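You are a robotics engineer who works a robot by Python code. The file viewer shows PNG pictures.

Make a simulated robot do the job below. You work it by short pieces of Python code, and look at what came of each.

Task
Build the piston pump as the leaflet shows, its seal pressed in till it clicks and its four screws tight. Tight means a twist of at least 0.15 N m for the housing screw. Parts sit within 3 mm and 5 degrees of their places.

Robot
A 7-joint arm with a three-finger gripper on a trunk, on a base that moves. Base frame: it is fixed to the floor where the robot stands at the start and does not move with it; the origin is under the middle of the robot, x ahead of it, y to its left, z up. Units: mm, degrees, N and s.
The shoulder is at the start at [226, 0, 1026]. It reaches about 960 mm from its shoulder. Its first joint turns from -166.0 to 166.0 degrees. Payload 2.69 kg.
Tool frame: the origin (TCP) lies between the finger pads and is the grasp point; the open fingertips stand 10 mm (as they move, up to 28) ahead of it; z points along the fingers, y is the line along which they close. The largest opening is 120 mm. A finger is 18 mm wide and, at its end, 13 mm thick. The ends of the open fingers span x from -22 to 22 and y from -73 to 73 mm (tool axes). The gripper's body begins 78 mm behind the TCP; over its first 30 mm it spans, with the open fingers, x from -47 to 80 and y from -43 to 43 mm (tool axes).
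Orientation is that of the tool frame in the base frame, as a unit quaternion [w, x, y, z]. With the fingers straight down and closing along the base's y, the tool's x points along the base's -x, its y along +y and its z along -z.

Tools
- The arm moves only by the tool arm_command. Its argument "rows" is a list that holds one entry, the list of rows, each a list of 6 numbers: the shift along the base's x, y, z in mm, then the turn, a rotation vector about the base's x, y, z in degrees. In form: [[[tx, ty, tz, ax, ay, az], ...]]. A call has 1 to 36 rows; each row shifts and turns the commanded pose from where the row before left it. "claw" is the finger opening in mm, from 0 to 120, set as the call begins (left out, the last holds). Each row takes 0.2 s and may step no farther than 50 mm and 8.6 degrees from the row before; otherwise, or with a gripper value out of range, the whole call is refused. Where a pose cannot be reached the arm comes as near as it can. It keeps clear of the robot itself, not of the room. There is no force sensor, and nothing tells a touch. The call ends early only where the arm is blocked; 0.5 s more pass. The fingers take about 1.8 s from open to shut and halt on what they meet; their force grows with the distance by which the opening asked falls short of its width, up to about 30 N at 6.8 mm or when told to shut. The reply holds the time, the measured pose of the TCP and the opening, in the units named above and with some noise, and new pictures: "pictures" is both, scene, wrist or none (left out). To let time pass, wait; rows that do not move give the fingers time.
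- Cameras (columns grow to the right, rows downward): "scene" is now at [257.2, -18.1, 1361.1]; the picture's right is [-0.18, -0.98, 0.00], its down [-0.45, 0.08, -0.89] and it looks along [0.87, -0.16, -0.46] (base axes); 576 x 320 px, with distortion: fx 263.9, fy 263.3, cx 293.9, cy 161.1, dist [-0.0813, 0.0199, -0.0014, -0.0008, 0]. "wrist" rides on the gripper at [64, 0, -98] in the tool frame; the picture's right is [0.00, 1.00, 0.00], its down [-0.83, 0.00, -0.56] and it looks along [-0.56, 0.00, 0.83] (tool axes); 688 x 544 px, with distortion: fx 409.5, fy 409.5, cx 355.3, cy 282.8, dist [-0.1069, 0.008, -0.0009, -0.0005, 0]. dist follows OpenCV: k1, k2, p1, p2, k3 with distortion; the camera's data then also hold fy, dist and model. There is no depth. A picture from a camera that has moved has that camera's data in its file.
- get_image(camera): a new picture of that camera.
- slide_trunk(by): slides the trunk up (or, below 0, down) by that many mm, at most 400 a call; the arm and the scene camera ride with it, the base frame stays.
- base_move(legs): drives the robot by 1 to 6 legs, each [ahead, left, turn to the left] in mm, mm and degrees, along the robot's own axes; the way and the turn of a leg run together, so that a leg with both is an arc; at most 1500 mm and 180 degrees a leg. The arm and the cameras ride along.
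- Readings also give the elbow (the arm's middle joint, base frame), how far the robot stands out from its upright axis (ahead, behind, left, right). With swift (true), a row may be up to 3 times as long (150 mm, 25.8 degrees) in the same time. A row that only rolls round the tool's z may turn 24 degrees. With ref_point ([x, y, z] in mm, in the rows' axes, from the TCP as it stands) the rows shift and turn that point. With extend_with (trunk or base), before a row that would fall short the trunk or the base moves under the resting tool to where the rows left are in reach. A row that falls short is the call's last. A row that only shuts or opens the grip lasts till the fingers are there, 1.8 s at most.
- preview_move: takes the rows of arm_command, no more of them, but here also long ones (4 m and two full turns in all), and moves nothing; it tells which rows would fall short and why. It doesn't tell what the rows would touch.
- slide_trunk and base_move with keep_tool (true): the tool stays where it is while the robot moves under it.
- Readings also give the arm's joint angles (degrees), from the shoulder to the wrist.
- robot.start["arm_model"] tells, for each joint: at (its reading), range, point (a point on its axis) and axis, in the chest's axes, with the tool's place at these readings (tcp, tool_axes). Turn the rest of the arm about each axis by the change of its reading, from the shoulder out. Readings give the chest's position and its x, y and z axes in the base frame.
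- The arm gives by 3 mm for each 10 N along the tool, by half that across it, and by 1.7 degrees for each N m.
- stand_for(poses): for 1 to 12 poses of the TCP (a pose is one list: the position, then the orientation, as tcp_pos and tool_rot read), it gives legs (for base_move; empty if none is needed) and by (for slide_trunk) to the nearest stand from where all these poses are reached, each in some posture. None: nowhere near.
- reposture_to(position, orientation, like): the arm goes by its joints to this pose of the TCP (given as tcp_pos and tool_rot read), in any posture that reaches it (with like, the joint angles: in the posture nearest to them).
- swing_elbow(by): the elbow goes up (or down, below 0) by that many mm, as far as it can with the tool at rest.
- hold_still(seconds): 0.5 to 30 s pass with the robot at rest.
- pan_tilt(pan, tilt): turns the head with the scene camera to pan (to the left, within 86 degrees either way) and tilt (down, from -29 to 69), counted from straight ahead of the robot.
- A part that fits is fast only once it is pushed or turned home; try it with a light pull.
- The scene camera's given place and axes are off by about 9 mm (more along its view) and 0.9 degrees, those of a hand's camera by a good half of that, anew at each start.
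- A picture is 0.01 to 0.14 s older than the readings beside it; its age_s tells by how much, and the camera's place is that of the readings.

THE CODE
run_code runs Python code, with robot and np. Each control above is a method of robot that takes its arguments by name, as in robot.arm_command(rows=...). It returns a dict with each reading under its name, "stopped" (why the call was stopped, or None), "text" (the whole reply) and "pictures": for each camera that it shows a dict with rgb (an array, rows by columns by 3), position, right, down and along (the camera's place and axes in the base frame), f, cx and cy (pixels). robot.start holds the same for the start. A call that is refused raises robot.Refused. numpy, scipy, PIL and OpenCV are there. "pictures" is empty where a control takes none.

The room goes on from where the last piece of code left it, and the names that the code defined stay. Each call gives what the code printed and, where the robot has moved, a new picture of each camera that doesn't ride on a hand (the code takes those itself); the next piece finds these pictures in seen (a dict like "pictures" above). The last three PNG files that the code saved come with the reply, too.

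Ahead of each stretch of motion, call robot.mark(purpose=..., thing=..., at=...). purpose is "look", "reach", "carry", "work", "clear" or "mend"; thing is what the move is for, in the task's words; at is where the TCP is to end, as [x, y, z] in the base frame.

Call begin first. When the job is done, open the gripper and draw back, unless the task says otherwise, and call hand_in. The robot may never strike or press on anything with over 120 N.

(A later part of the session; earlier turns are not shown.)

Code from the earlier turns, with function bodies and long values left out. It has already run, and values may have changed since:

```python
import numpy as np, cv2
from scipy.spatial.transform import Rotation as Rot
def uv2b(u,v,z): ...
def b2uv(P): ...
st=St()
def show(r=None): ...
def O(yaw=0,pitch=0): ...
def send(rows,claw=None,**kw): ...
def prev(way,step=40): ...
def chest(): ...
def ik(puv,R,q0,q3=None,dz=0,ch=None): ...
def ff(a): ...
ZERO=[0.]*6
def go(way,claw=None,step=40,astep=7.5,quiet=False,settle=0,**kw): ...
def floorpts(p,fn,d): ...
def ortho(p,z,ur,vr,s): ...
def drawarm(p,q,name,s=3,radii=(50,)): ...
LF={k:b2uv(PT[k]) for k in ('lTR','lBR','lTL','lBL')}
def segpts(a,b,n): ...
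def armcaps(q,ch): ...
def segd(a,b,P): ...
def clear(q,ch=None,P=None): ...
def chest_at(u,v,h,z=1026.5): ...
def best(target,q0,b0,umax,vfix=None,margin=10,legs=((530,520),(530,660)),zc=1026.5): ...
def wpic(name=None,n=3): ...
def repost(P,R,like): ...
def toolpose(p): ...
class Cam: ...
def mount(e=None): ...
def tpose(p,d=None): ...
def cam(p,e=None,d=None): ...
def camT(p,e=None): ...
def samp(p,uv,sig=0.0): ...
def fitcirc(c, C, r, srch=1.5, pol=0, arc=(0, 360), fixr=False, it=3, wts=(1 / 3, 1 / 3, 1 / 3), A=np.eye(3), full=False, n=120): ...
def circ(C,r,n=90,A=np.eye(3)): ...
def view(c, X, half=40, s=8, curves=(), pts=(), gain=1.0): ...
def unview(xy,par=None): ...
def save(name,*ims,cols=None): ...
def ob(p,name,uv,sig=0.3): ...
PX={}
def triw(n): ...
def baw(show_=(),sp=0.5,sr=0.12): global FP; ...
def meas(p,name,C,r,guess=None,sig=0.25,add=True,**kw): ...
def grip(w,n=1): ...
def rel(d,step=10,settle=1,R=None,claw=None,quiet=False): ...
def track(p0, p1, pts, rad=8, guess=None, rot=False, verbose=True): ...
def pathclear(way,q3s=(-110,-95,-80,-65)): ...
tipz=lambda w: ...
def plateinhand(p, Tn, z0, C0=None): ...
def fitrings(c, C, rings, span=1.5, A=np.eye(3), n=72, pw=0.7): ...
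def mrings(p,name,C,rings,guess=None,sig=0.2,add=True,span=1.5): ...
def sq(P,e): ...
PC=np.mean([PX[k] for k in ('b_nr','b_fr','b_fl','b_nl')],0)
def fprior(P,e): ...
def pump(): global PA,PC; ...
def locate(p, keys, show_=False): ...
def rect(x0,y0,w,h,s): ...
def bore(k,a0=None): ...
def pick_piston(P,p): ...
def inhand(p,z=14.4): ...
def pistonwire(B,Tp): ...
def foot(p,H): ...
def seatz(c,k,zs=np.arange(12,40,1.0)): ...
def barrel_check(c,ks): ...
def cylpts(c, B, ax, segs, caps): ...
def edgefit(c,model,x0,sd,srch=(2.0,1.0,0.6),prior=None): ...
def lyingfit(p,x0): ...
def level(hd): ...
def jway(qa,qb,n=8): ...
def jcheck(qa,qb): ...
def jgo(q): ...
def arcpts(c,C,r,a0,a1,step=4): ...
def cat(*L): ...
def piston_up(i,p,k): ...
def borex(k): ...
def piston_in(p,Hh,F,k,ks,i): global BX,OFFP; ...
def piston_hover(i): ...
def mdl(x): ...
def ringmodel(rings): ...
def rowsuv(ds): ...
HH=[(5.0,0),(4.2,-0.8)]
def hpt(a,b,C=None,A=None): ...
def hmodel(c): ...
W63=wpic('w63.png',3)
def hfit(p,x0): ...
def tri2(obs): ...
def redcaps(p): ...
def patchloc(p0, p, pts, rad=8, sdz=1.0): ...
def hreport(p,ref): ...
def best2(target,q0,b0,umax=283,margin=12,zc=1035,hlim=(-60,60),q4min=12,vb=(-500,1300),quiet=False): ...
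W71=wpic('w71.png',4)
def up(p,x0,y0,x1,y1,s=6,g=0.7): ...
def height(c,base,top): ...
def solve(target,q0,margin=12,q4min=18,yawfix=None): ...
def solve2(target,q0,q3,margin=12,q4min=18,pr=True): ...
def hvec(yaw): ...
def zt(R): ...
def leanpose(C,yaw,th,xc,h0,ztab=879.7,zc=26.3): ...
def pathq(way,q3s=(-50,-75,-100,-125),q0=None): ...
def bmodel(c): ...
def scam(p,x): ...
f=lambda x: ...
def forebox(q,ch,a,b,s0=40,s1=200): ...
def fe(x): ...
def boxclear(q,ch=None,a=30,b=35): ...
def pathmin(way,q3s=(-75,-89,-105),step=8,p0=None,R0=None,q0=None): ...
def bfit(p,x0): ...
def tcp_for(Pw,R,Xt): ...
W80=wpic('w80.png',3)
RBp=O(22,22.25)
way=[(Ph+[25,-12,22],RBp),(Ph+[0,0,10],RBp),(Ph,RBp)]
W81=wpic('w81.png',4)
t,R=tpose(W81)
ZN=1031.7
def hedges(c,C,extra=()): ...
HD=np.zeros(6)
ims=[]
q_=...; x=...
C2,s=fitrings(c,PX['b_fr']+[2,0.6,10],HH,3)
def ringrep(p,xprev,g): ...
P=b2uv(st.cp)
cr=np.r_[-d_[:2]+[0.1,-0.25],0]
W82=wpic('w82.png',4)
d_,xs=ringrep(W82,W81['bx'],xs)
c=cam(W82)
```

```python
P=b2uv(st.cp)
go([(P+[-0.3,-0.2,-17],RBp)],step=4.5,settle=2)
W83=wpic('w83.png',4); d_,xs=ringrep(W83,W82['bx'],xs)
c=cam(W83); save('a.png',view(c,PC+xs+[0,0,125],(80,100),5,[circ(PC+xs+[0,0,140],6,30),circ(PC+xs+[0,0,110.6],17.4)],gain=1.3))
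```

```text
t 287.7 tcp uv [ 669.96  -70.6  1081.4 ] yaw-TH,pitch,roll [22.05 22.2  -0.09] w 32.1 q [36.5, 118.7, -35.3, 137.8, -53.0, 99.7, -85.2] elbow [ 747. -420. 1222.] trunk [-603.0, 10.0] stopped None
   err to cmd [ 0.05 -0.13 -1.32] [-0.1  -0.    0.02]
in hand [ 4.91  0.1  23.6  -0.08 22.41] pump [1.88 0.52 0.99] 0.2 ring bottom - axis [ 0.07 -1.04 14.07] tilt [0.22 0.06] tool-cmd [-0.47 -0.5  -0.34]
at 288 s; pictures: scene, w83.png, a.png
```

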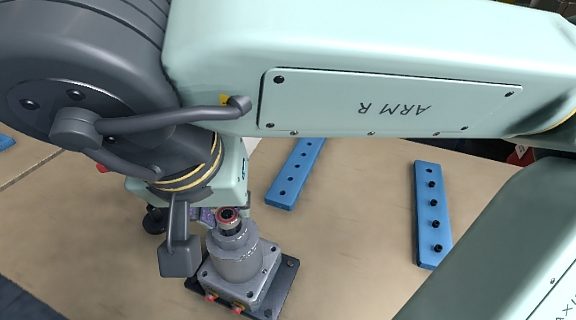

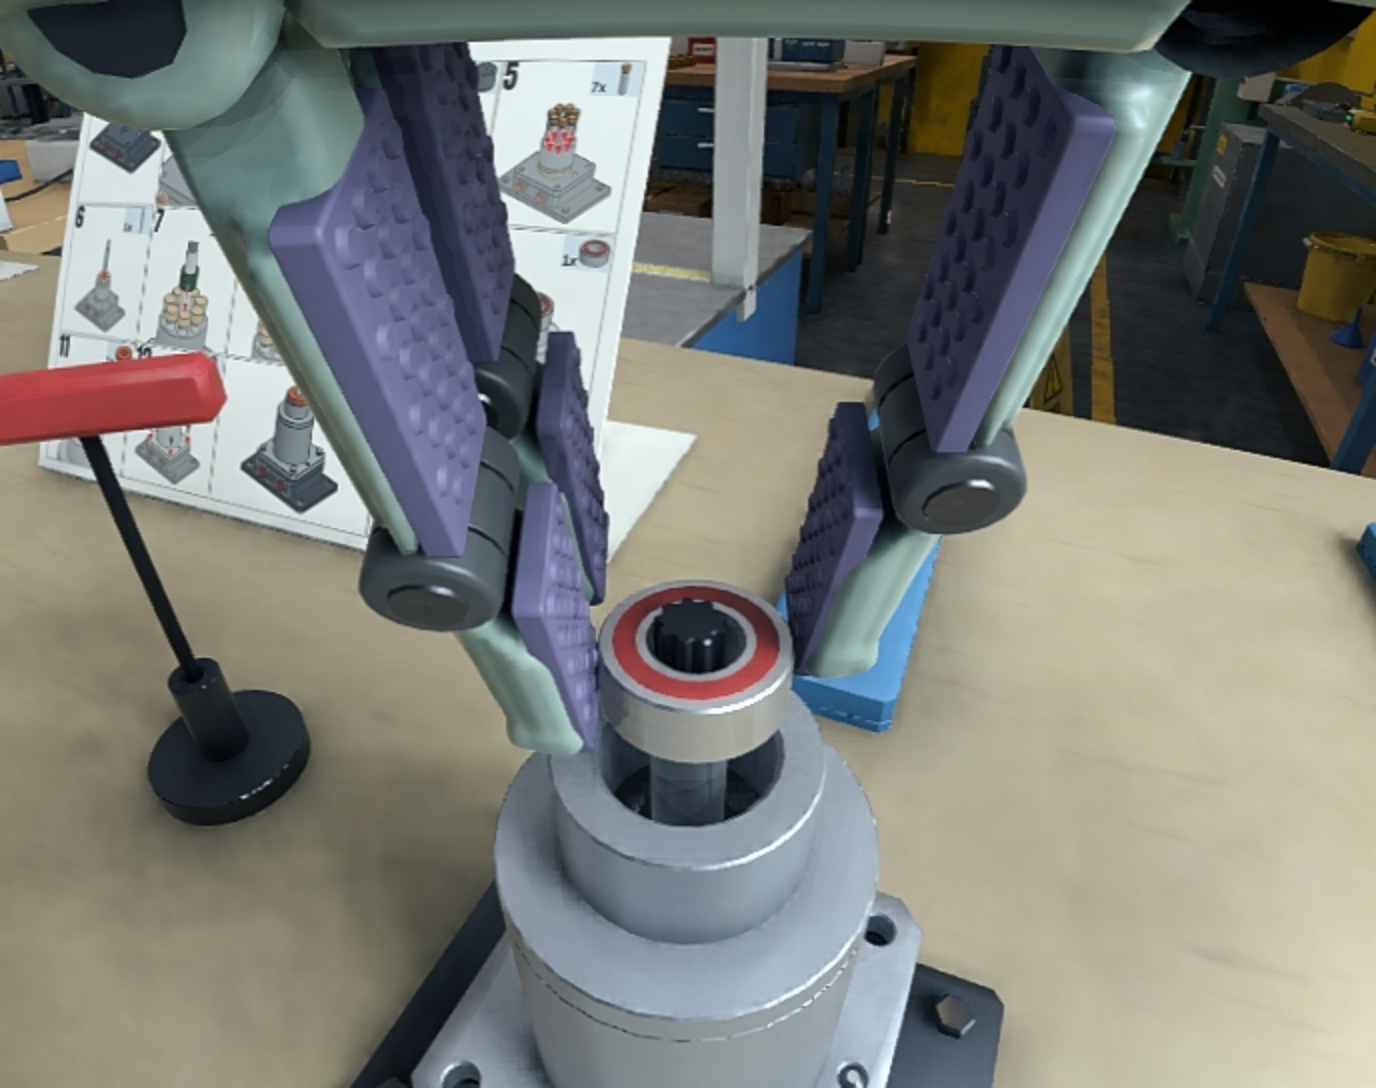

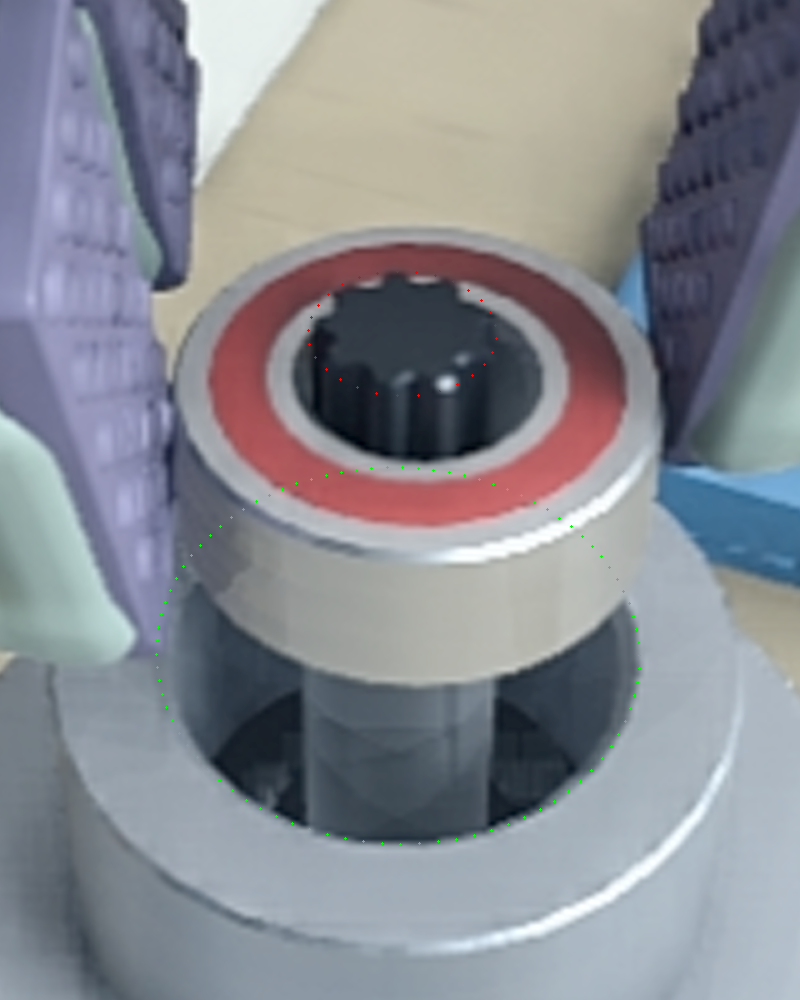

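```python
P=b2uv(st.cp)
go([(P+[-0.2,0.85,-3],RBp),(P+[-0.2,0.85,-14.3],RBp)],step=3.5,settle=2)
W84=wpic('w84.png',4); x,q_=bfit(W84,W83['bx']); t,R=tpose(W84); print(x,'tool-cmd',t-b2uv(st.cp))
Rr=Rot.from_rotvec(np.radians([x[3],x[4],0])); print('bottom',t+R@(x[:3]+Rr.apply([0,0,12]))-PC-xs-[0,0,110.6])
```

```text
t 289.4 tcp uv [ 668.55  -70.54 1068.4 ] yaw-TH,pitch,roll [21.99 21.99  0.1 ] w 32.1 q [36.4, 118.2, -36.8, 139.6, -54.0, 98.2, -84.4] elbow [ 753. -419. 1224.] trunk [-603.0, 10.0] stopped None
   err to cmd [-1.16 -0.93 -0.02] [-0.06  0.27  0.02]
[ 4.86  0.12 23.51  0.17 24.55] tool-cmd [-0.51 -1.28  0.07]
bottom [-0.65 -1.12  0.28]
at 289 s; pictures: scene, w84.png
```

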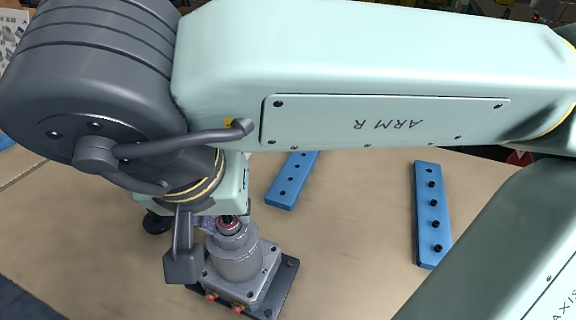

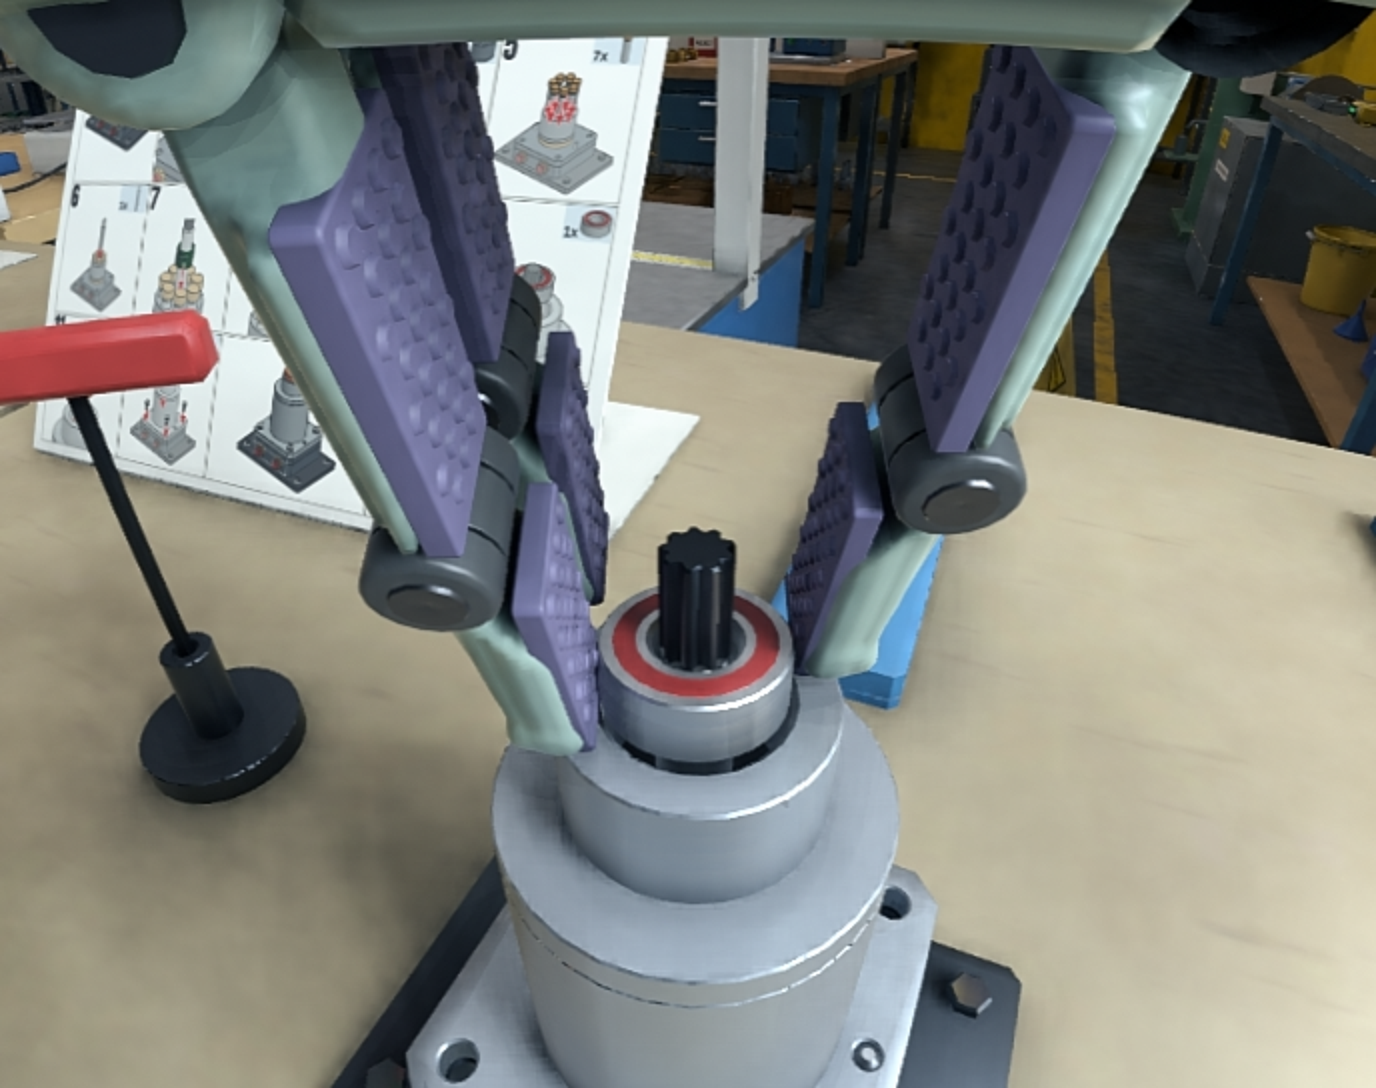

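```python
robot.mark(purpose='clear',thing='ball bearing',at=list(map(float,uv2b(672,-69,1110))))
send([ZERO,ZERO]+rowsuv([(0,0,5),(0,0,10)]),claw=60); show()
W85=wpic('w85.png',4); c=cam(W85)
save('a.png',view(c,PC+xs+[0,0,110],(80,80),6,[circ(PC+xs+[0,0,110.6],17.4),circ(PC+xs+[0,0,100.6],13.44),circ(PC+xs+[0,0,100.6],9.73)],gain=1.5))
```

```text
t 291.2 tcp uv [ 669.45  -70.61 1082.3 ] yaw-TH,pitch,roll [22.03 22.53  0.18] w 60.0 q [36.3, 118.8, -35.3, 137.8, -53.2, 99.7, -85.1] elbow [ 747. -417. 1225.] trunk [-603.0, 10.0] stopped None
at 291 s; pictures: scene, w85.png, a.png
```

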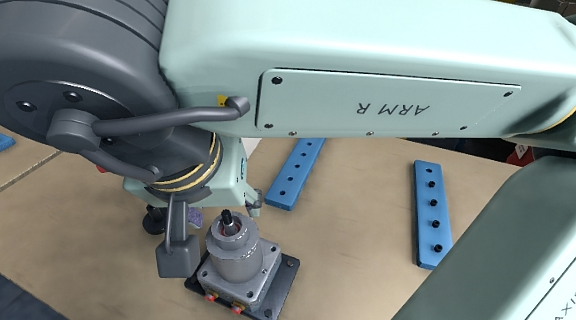

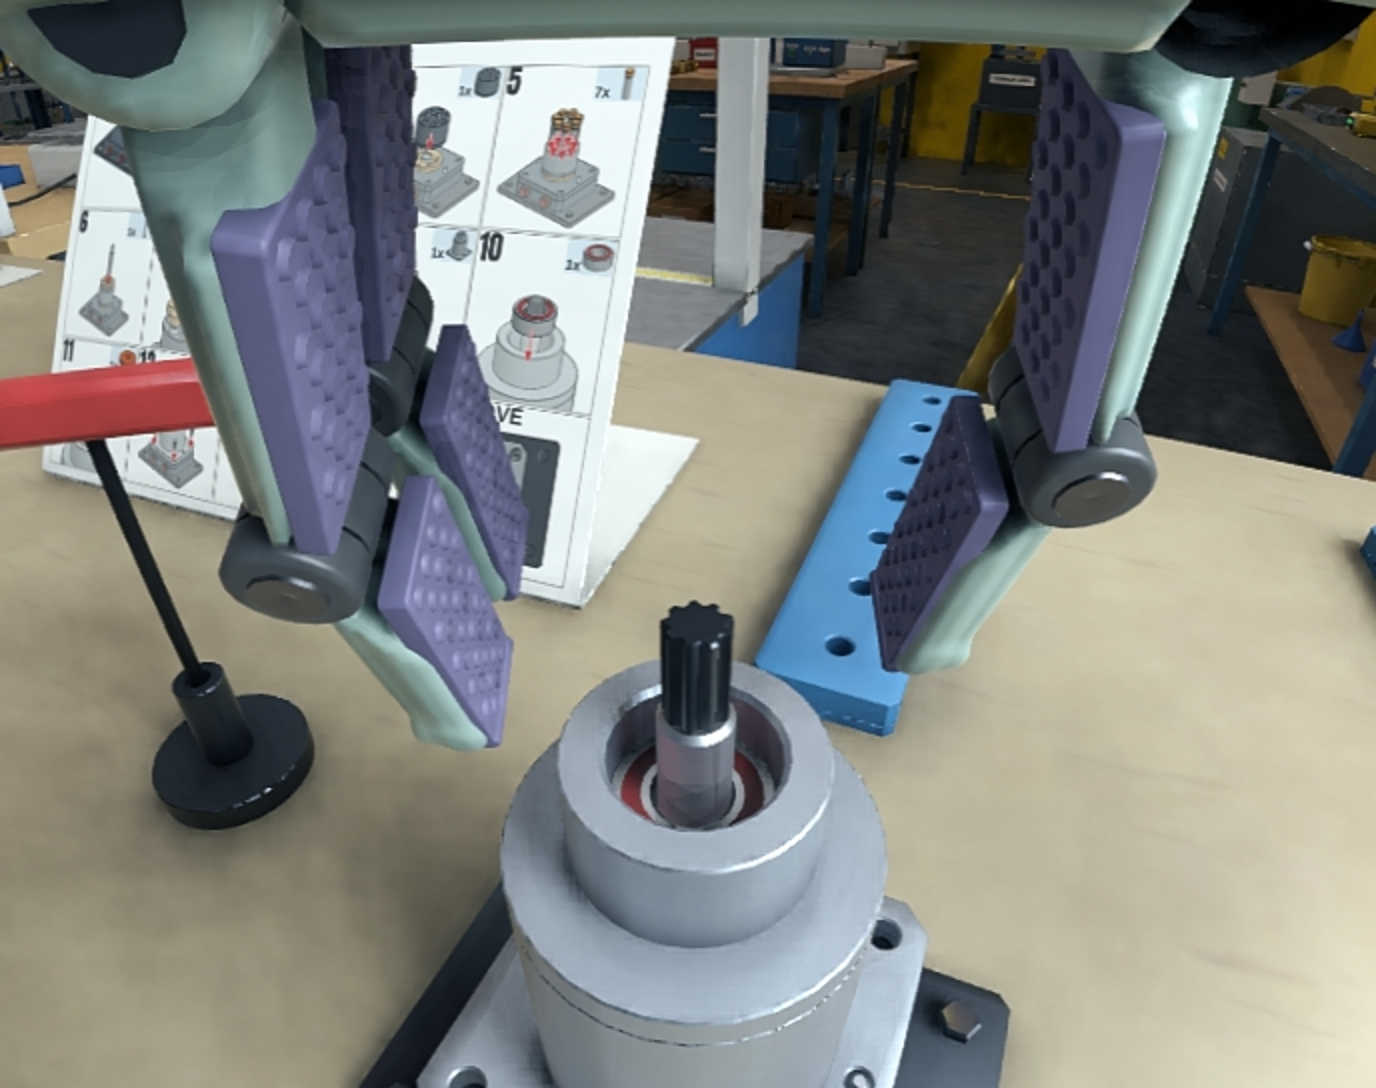

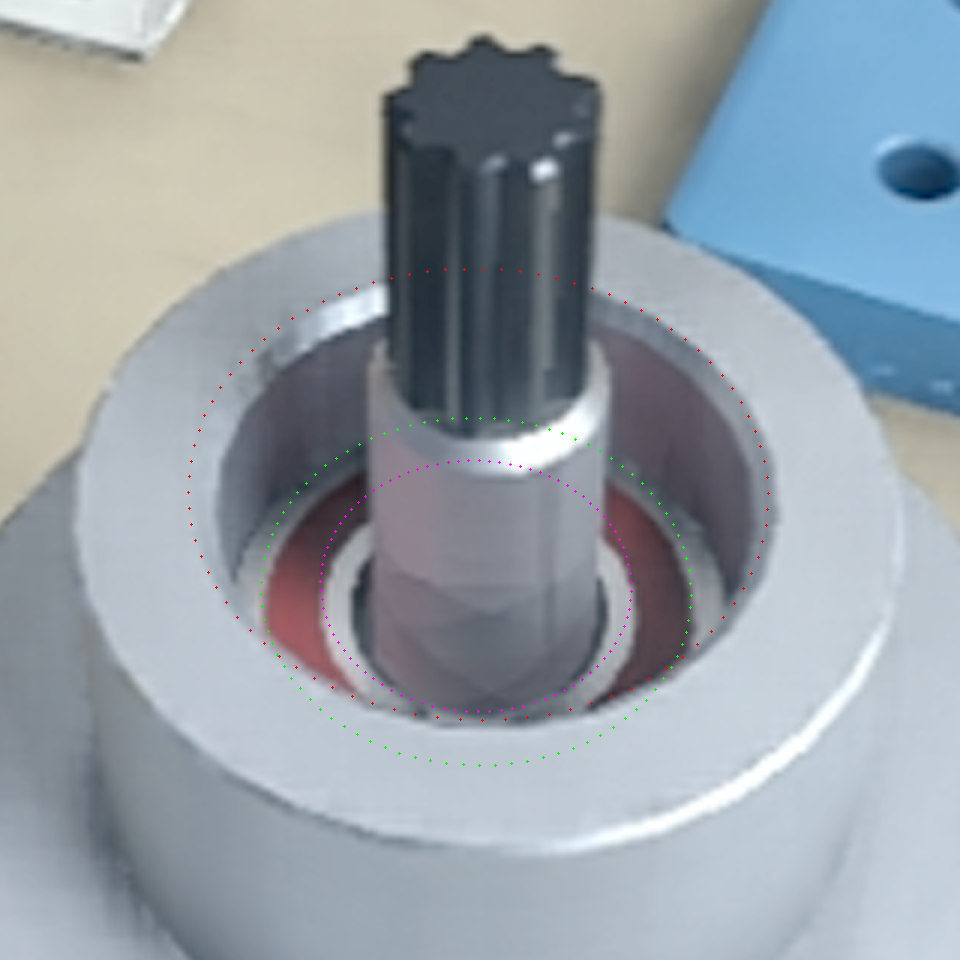

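```python
CH=chest(); SEAL=np.array([1113.5,210.0,888.0])
def sealpose(C,d,th,h0=1.2):
    P,_=leanpose(C,d,th,0,h0,zc=24); return P,O(d-180,-th)
for th in (19,21,23,25):
    o=[]
    for d in (75,85,95):
        P,R=sealpose(SEAL,d,th); q,e,el=ik(P,R,[-15,97,-85,30,-77,83,-45],-85); cl=clear(q); o.append(f'd{d} q4 {q[3]:.0f} q7 {q[6]:.0f} e{e:.1f} box {boxclear(q):.0f} oth {np.delete(cl,3).round()}')
    print(th,*o,sep='\n   ')
c=cam(W85); print('TR/BR px pred',(np.array([687,543])-c.proj(np.array([LF['lTR'],LF['lBR']]))+.5)*2-.5,'seen BR (582,606)'); c=cam(W81); print((np.array([687,543])-c.proj(LF['lTR'])+.5)*2-.5,'seen (679,66)')
```

```text
19
   d75 q4 25 q7 -29 e0.0 box 0 oth [44. 65. 74. 38. 38. 96.]
   d85 q4 11 q7 -47 e3.5 box 0 oth [22. 45. 61. 47. 47. 90.]
   d95 q4 11 q7 -57 e11.5 box 0 oth [24. 47. 64. 51. 48. 79.]
21
   d75 q4 32 q7 -27 e0.0 box 4 oth [55. 77. 87. 35. 35. 92.]
   d85 q4 12 q7 -47 e0.0 box 0 oth [25. 48. 64. 51. 51. 91.]
   d95 q4 11 q7 -58 e8.9 box 7 oth [26. 48. 66. 55. 50. 80.]
23
   d75 q4 37 q7 -25 e0.0 box 11 oth [65. 87. 99. 33. 33. 89.]
   d85 q4 25 q7 -42 e0.0 box 16 oth [48. 70. 84. 50. 50. 88.]
   d95 q4 11 q7 -58 e6.3 box 13 oth [28. 50. 69. 59. 52. 81.]
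25
   d75 q4 41 q7 -23 e0.0 box 17 oth [ 72.  96. 111.  31.  31.  86.]
   d85 q4 31 q7 -40 e0.0 box 26 oth [59. 80. 97. 49. 49. 86.]
   d95 q4 11 q7 -59 e3.8 box 18 oth [30. 51. 71. 63. 55. 81.]
TR/BR px pred [[674.93   8.03]
 [578.75 609.79]] seen BR (582,606)
[676.49  66.84] seen (679,66)
at 291 s; pictures: none, as the robot has not moved
```

```python
PS,RS=sealpose(SEAL,82,23); print(PS)
HS=PS-22*hvec(82)+[0,0,26]
way=[((676,-70,1118),O(18,19)),((780,-85,1125),O(-20,8)),((1000,-50,1070),O(-80,-12)),((1095,60,1015),O(-98,-21)),((1106,140,968),RS),(HS,RS)]
pathmin(way+[(PS,RS)],q3s=(-60,-80,-100),step=30); prev(way+[(PS,RS)])
```

```text
[1112.19  200.71  915.55]
-60 box [411, 414, 415, 412, 408, 404, 399, 394, 388, 383, 377, 372, 366, 361, 355, 350, 344, 339, 334, 329, 324, 319, 313, 307, 300, 294, 289, 283, 277, 271, 265, 259, 253, 248, 243, 238, 234, 230, 226, 222, 219, 216, 214, 212, 210, 208, 206, 204, 202, 200, 197, 195, 193, 191, 182, 172, 162, 152, 144, 135, 127, 120, 113, 106, 86, 65, 48, 37, 25, 16] maxerr 5.9 q4 end 30.0 others 16.0
-80 box [407, 410, 410, 407, 403, 399, 394, 388, 383, 377, 371, 366, 360, 355, 349, 344, 339, 333, 328, 323, 318, 313, 307, 301, 295, 289, 283, 277, 272, 267, 262, 257, 253, 248, 244, 240, 237, 234, 231, 228, 225, 223, 221, 219, 216, 213, 211, 208, 205, 202, 199, 197, 195, 193, 183, 173, 163, 154, 145, 136, 128, 120, 113, 107, 88, 68, 50, 36, 25, 16] maxerr 10.7 q4 end 30.0 others 16.0
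-100 box [403, 406, 406, 403, 398, 393, 388, 383, 377, 372, 366, 360, 355, 349, 344, 338, 333, 328, 323, 317, 312, 308, 302, 295, 289, 283, 278, 272, 267, 262, 257, 252, 248, 243, 239, 236, 232, 229, 226, 224, 221, 219, 217, 214, 212, 209, 207, 204, 201, 199, 196, 195, 193, 191, 182, 173, 164, 155, 146, 137, 129, 121, 114, 108, 89, 68, 50, 33, 22, 14] maxerr 15.6 q4 end 30.0 others 16.0
24 every row is in reach
at 291 s; pictures: scene
```

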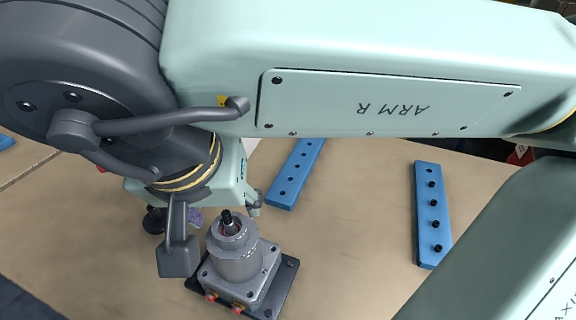

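```python
q=st.q.copy()
for P,R in way:
    q,e,el=ik(P,R,q,-75); print(np.round(P),clear(q).round())
robot.mark(purpose='reach',thing='seal',at=list(map(float,uv2b(*PS))))
go(way[:5],step=40,astep=8,quiet=True); print('box',boxclear(st.q).round(),clear(st.q).round(),st.q)
go(way[5:],step=18,settle=2); print('box',boxclear(st.q).round(),clear(st.q).round())
W86=wpic('w86.png',4); c=cam(W86); t,R=tpose(W86); print('tool',t,'tool-cmd',t-b2uv(st.cp))
C1,r_,q_=fitcirc(c,[1113.5,210,897],21.8,4); print('flange',C1,r_,q_)
C2,r_,q_=fitcirc(c,C1,7.3,1.5); print('hole',C2,r_,q_)
```

```text
[ 676  -70 1118] [165. 308. 273. 231. 232.  98. 110.]
[ 780  -85 1125] [165. 321. 294. 253. 253. 134. 118.]
[1000  -50 1070] [163. 266. 286. 186. 178.  91.  52.]
[1095   60 1015] [129. 182. 202. 109. 101.  49.  54.]
[1106  140  968] [ 94. 127. 147.  43.  48.  39.  75.]
[1109.  179.  942.] [ 69.  94. 114.  13.  41.  41.  81.]
box 44.0 [101. 136. 156.  43.  48.  39.  76.] [ -3.8 104.  -89.1  45.6 -68.7  81.2 -31.7]
t 297.2 tcp uv [1108.96  180.27  941.6 ] yaw-TH,pitch,roll [-98.16 -22.59   0.03] w 60.0 q [-11.7, 101.5, -90.6, 36.1, -70.1, 80.2, -34.1] elbow [ 832. -150. 1099.] trunk [-603.0, 10.0] stopped None
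   err to cmd [-0.17  1.35  0.05] [-0.41 -0.05 -0.18]
box 23.0 [ 75. 100. 117.  11.  42.  41.  82.]
tool [1109.58  179.14  941.14] tool-cmd [ 0.44  0.21 -0.41]
flange [1113.71  213.15  897.  ] 21.656298518194482 0.0831830349826418
hole [1113.72  213.14  897.  ] 7.423433081326298 0.07969922568601914
at 297 s; pictures: scene, w86.png
```

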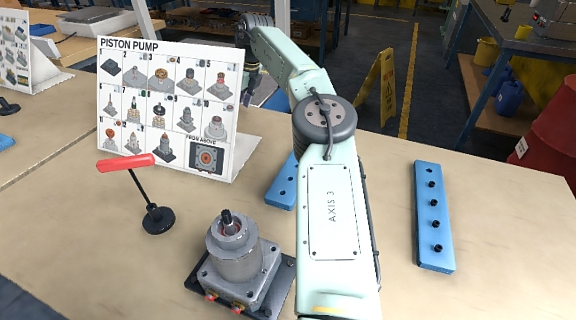

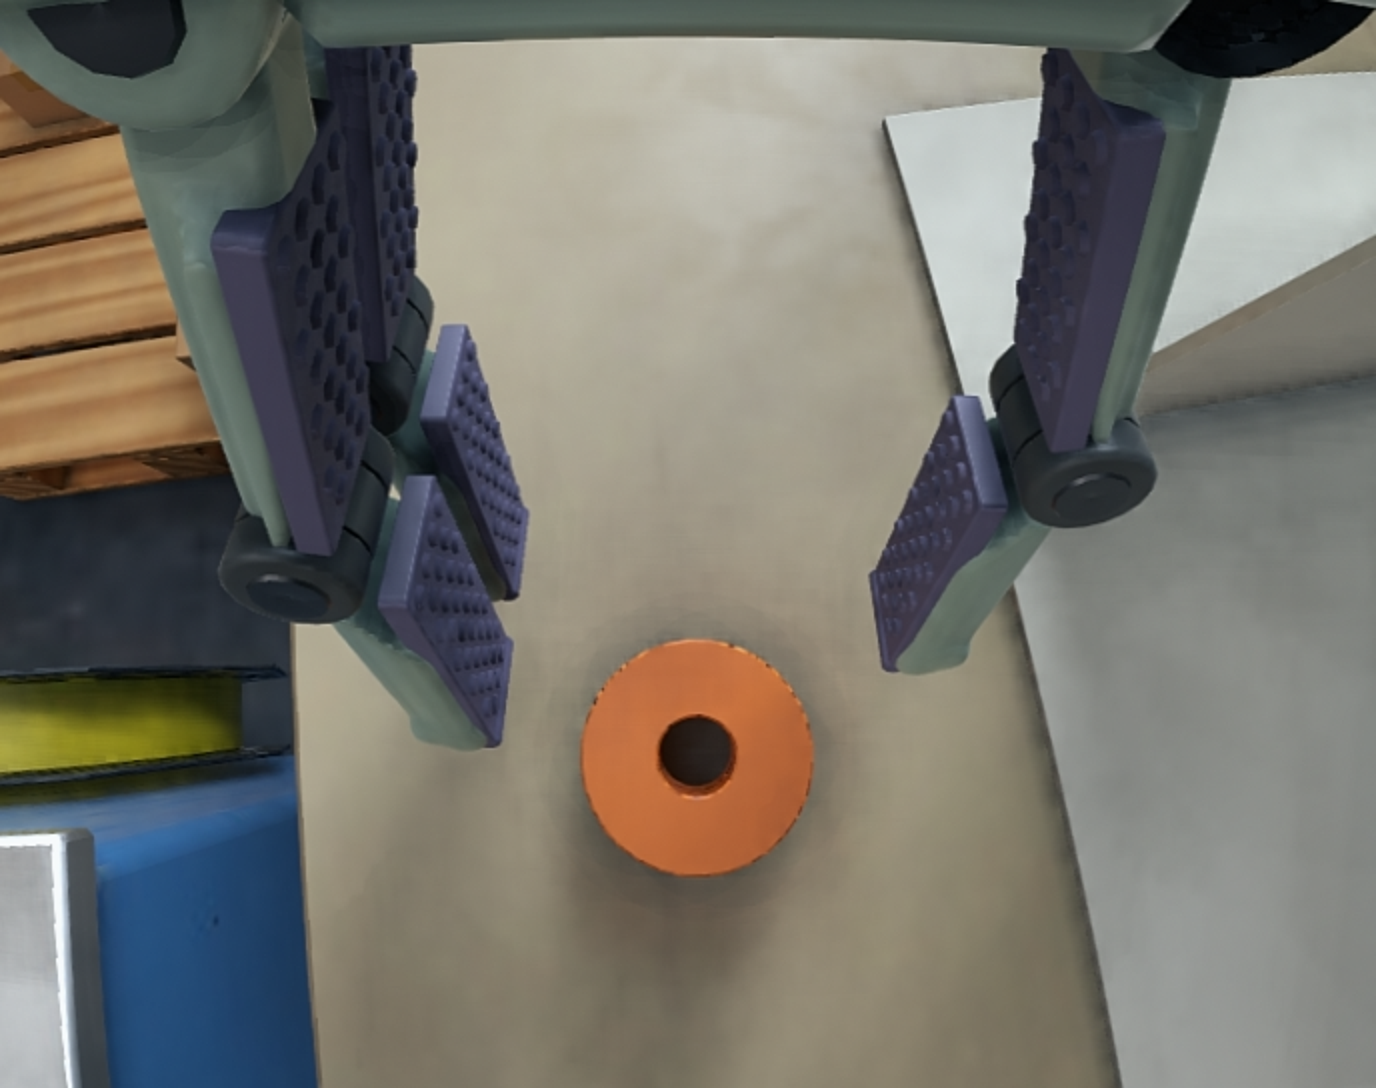

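```python
PS,RS=sealpose(np.array([1113.7,213.15]),82,23,1.6); cmd=PS-np.array([0.3,0.2,-0.5])
q,e,el=ik(cmd,RS,st.q,-92); print(cmd,q.round(),e,boxclear(q),clear(q).round())
go([(cmd+[0,0,8]-3*hvec(82),RS),(cmd,RS)],step=9,settle=2); print('box',boxclear(st.q).round())
W87=wpic('w87.png',4); c=cam(W87); t,R=tpose(W87); print('tool',t,'tool-cmd',t-b2uv(st.cp))
C1,r_,q_=fitcirc(c,[1113.7,213.15,897],21.66,2); print('flange',C1,r_,q_,'in tool',R.T@(C1-t))
```

```text
[1112.09  203.66  916.45] [-17.  99. -92.  28. -70.  79. -37.] 1.9430575718761918e-05 12.064689865174188 [55. 76. 88. -0. 45. 45. 90.]
t 298.9 tcp uv [1111.47  203.91  914.9 ] yaw-TH,pitch,roll [-98.16 -22.59   0.03] w 60.0 q [-17.8, 99.2, -91.4, 27.5, -70.9, 79.3, -37.2] elbow [ 826. -111. 1083.] trunk [-603.0, 10.0] stopped None
   err to cmd [-0.63  0.24 -1.55] [-0.41 -0.05 -0.18]
box 10.0
tool [1111.68  203.88  915.71] tool-cmd [-0.41  0.22 -0.74]
flange [1113.66  213.53  897.  ] 21.493248171161543 0.07606655091705565 in tool [ 1.83  0.61 21.05]
at 299 s; pictures: scene, w87.png
```

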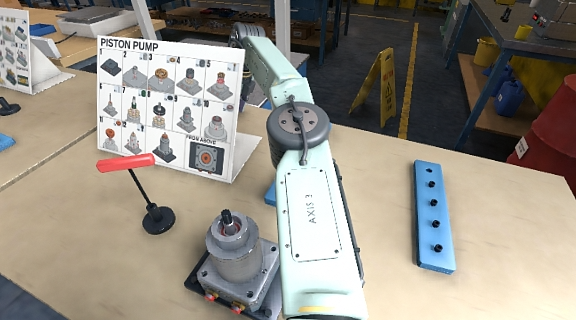

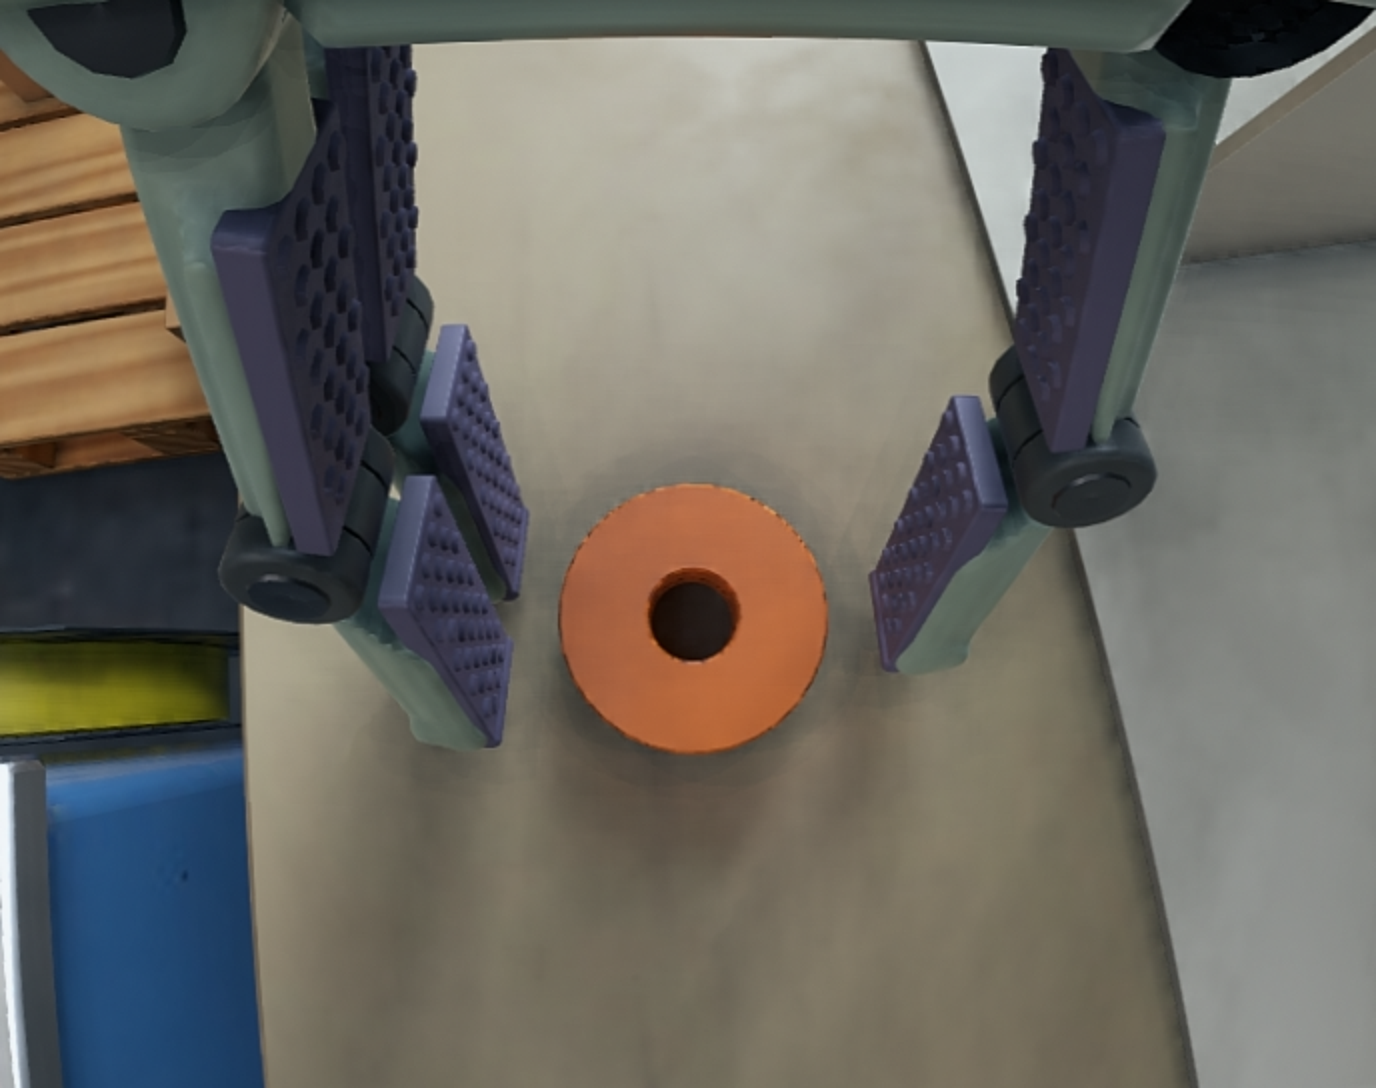

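```python
grip(38.7,2)
W88=wpic('w88.png',4)
def sealfit(p,x0,rf=21.8,rh=7.45,sd=(5,5,5,3,3)):
    m=ringmodel([(rf,0,0,360),(rh,0,-80,80)]); return edgefit(camT(p),m,x0,sd,srch=(1.5,0.8,0.5,0.4))
for p in (W87,W88):
    for rf in (21.5,22.0):
        x,q_=sealfit(p,[1.8,0.6,21.5,0,-22.6],rf,rf*7.43/21.66); print(rf,x,q_)
```

```text
grip 43.4 t 300.1 err [-0.55  0.13 -1.45]
21.5 [  1.91   0.61  20.88  -0.42 -23.27] 0.1272535622535212
22.0 [  0.52   0.55  23.57  -0.33 -23.21] 0.12779289202054603
21.5 [  1.98   0.16  21.13  -1.69 -23.89] 0.11679517739511984
22.0 [  0.6    0.09  23.81  -2.1  -23.78] 0.12074055218519142
at 300 s; pictures: scene, w88.png
```

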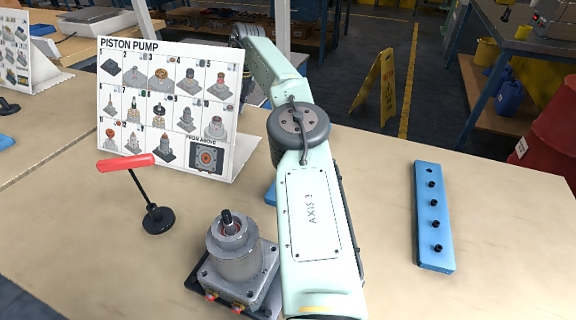

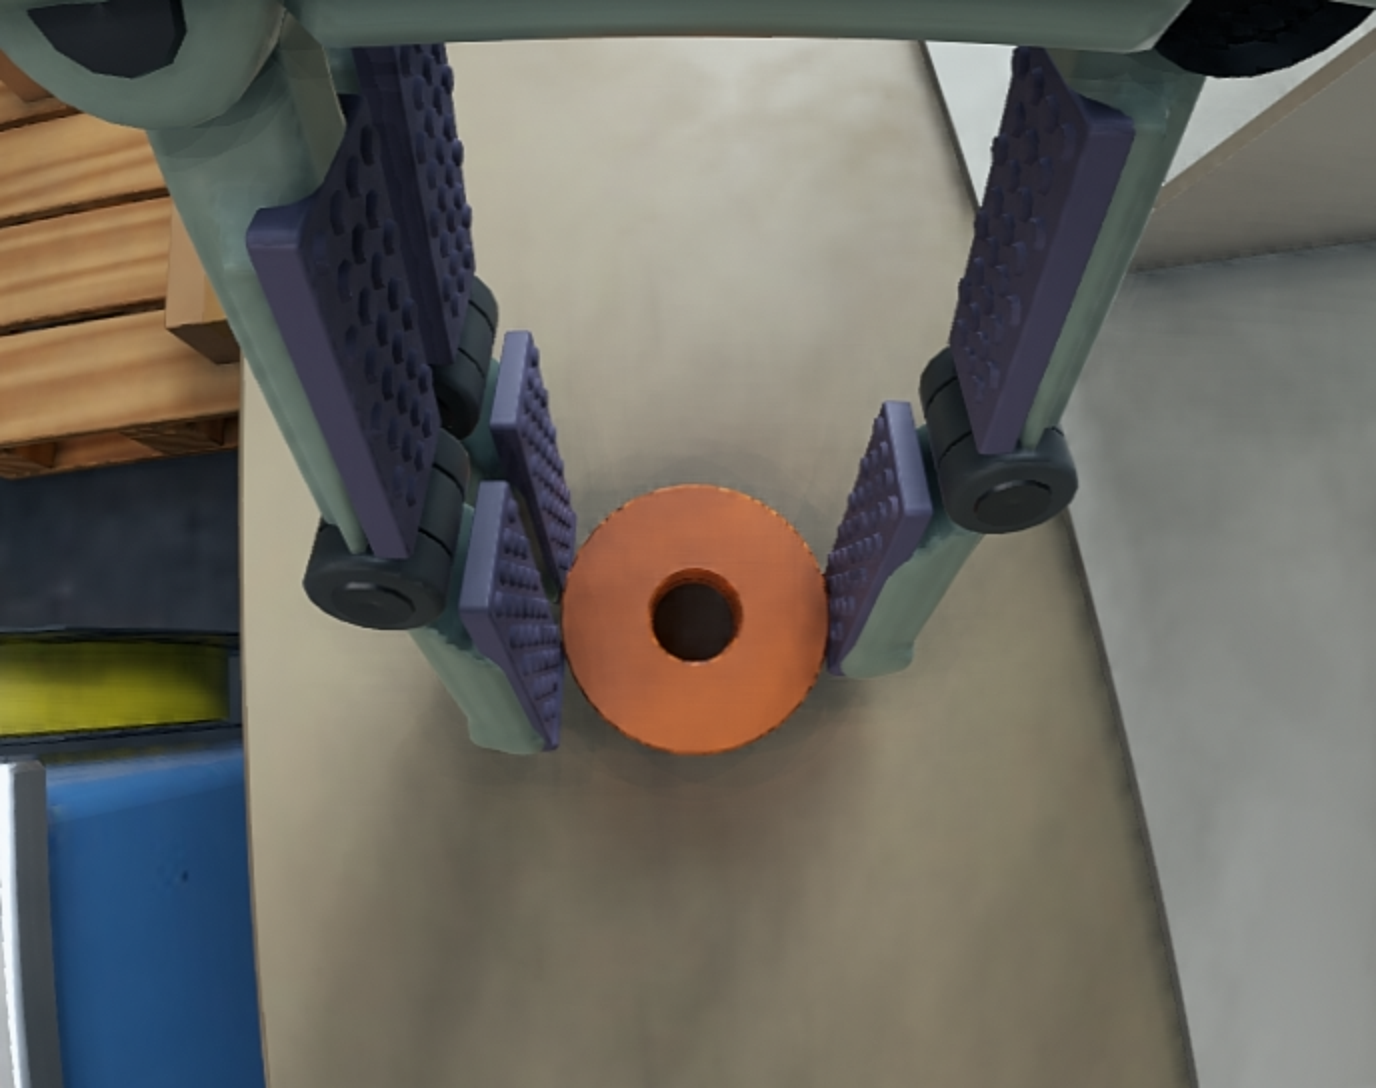

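```python
robot.mark(purpose='carry',thing='seal',at=list(map(float,uv2b(672,-69,1064))))
P=b2uv(st.cp)
go([(P+[0,0,8]-2*hvec(82),RS)],step=4,quiet=True)
go([(P+[0,0,26]-24*hvec(82),RS),((1106,140,968),RS),((1095,60,1015),O(-102,-23))],step=22,settle=0)
W89=wpic(None,3); x,q_=sealfit(W89,[1.4,0.15,22.2,0,-23],21.7,7.44); print(x,q_); x8,q_=sealfit(W88,[1.4,0.15,22.2,0,-23],21.7,7.44); print(x8)
save('a.png',view(camT(W88),[1,0,22],(100,90),4),view(camT(W89),[1,0,22],(100,90),4))
SLT=np.array([x8[0],x8[1],x8[2]]); up_t=np.array([np.sin(np.radians(22.7)),0,-np.cos(np.radians(22.7))]); SLB=SLT-up_t*17.3; print(SLB, tpose(W88)[1][2])
for yaw in (-170,-150,-130):
    R=O(yaw,-22.7); Ph=tcp_for([PC[0]+1.8,PC[1]+0.4,1072],R,SLB)
    prev([((1000,-40,1080),O(-115,-22.7)),((790,-75,1130),O(yaw+8,-22.7)),(Ph+[0,0,12],R),(Ph,R),(Ph-[0,0,46],R)])
    print(yaw,ik(Ph,R,[40,120,-33,133,-50,100,90+(-158-yaw)],-35)[0].round())
```

```text
t 303.4 tcp uv [1094.69   60.99 1013.3 ] yaw-TH,pitch,roll [-101.86  -23.08    0.11] w 43.4 q [10.8, 109.0, -86.1, 61.1, -65.0, 81.6, -25.6] elbow [ 836. -283. 1145.] trunk [-603.0, 10.0] stopped None
   err to cmd [-0.31  0.99 -1.7 ] [ 0.08 -0.11  0.09]
[  2.     0.25  21.57  -1.34 -21.83] 0.16156971143043747
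[  1.44   0.13  22.19  -1.84 -24.01]
[-5.24  0.13 38.15] [ 0.39  0.   -0.92]
16 every row is in reach
-170 [ 31. 122. -35. 133. -51. 107. 108.]
15 every row is in reach
-150 [ 34. 116. -32. 135. -52. 104.  88.]
15 every row is in reach
-130 [ 46. 116. -31. 135. -48.  93.  59.]
at 303 s; pictures: scene, a.png
```

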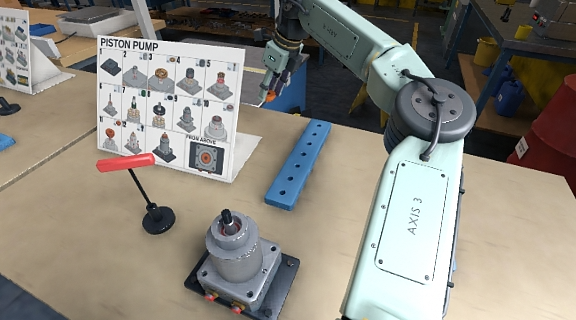

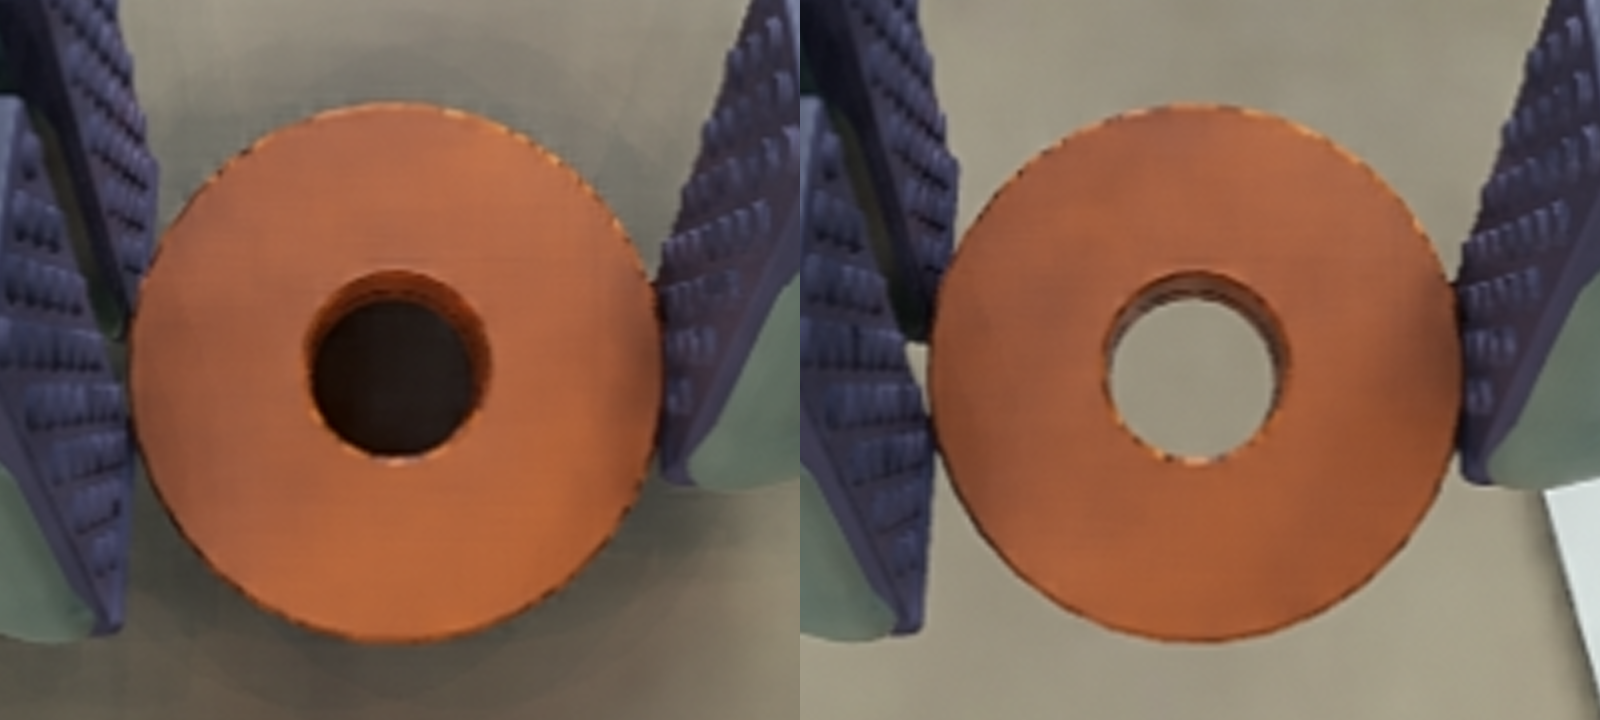

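```python
RSp=O(-150,-22.7); Ph=tcp_for([PC[0]+1.8,PC[1]+0.4,1072],RSp,SLB)
way=[((1060,-20,1050),O(-108,-22.7)),((980,-70,1090),O(-118,-22.7)),((780,-78,1128),O(-142,-22.7)),(Ph+[0,0,12],RSp),(Ph,RSp)]
q=st.q.copy()
for P,R in way:
    q,e,el=ik(P,R,q,-60); print(np.round(P),clear(q).round())
go(way,step=32,astep=6,settle=2)
W90=wpic('w90.png',4); c=cam(W90); t,R=tpose(W90); print('tool',t,'tool-cmd',t-b2uv(st.cp))
C=PC+[1.8,0.4,0.8]
save('a.png',view(c,C+[0,0,120],(130,130),4,[circ(C+[0,0,140],6,30),circ(C+[0,0,110],25),circ(C+[0,0,86.2],38)],pts=[PX[k]+[1.8,0.4,10.8] for k in ('b_nl','b_nr','b_fl','b_fr')],gain=1.3))
```

```text
[1060  -20 1050] [151. 231. 251. 174. 166.  82.  58.]
[ 980  -70 1090] [165. 298. 306. 239. 231. 132. 101.]
[ 780  -78 1128] [166. 374. 333. 248. 240. 126. 177.]
[ 665.  -73. 1121.] [166. 310. 277. 236. 238. 103. 134.]
[ 665.  -73. 1109.] [166. 309. 272. 226. 226.  92. 122.]
t 307.4 tcp uv [ 663.27  -73.85 1107.3 ] yaw-TH,pitch,roll [-149.55  -22.48    0.13] w 43.4 q [43.2, 121.0, -30.9, 134.9, -49.0, 96.4, 81.4] elbow [ 718. -442. 1240.] trunk [-603.0, 10.0] stopped None
   err to cmd [-1.37 -0.66 -1.92] [-0.23  0.09  0.4 ]
tool [ 663.89  -73.18 1108.08] tool-cmd [-0.74  0.   -1.14]
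at 307 s; pictures: scene, w90.png, a.png
```

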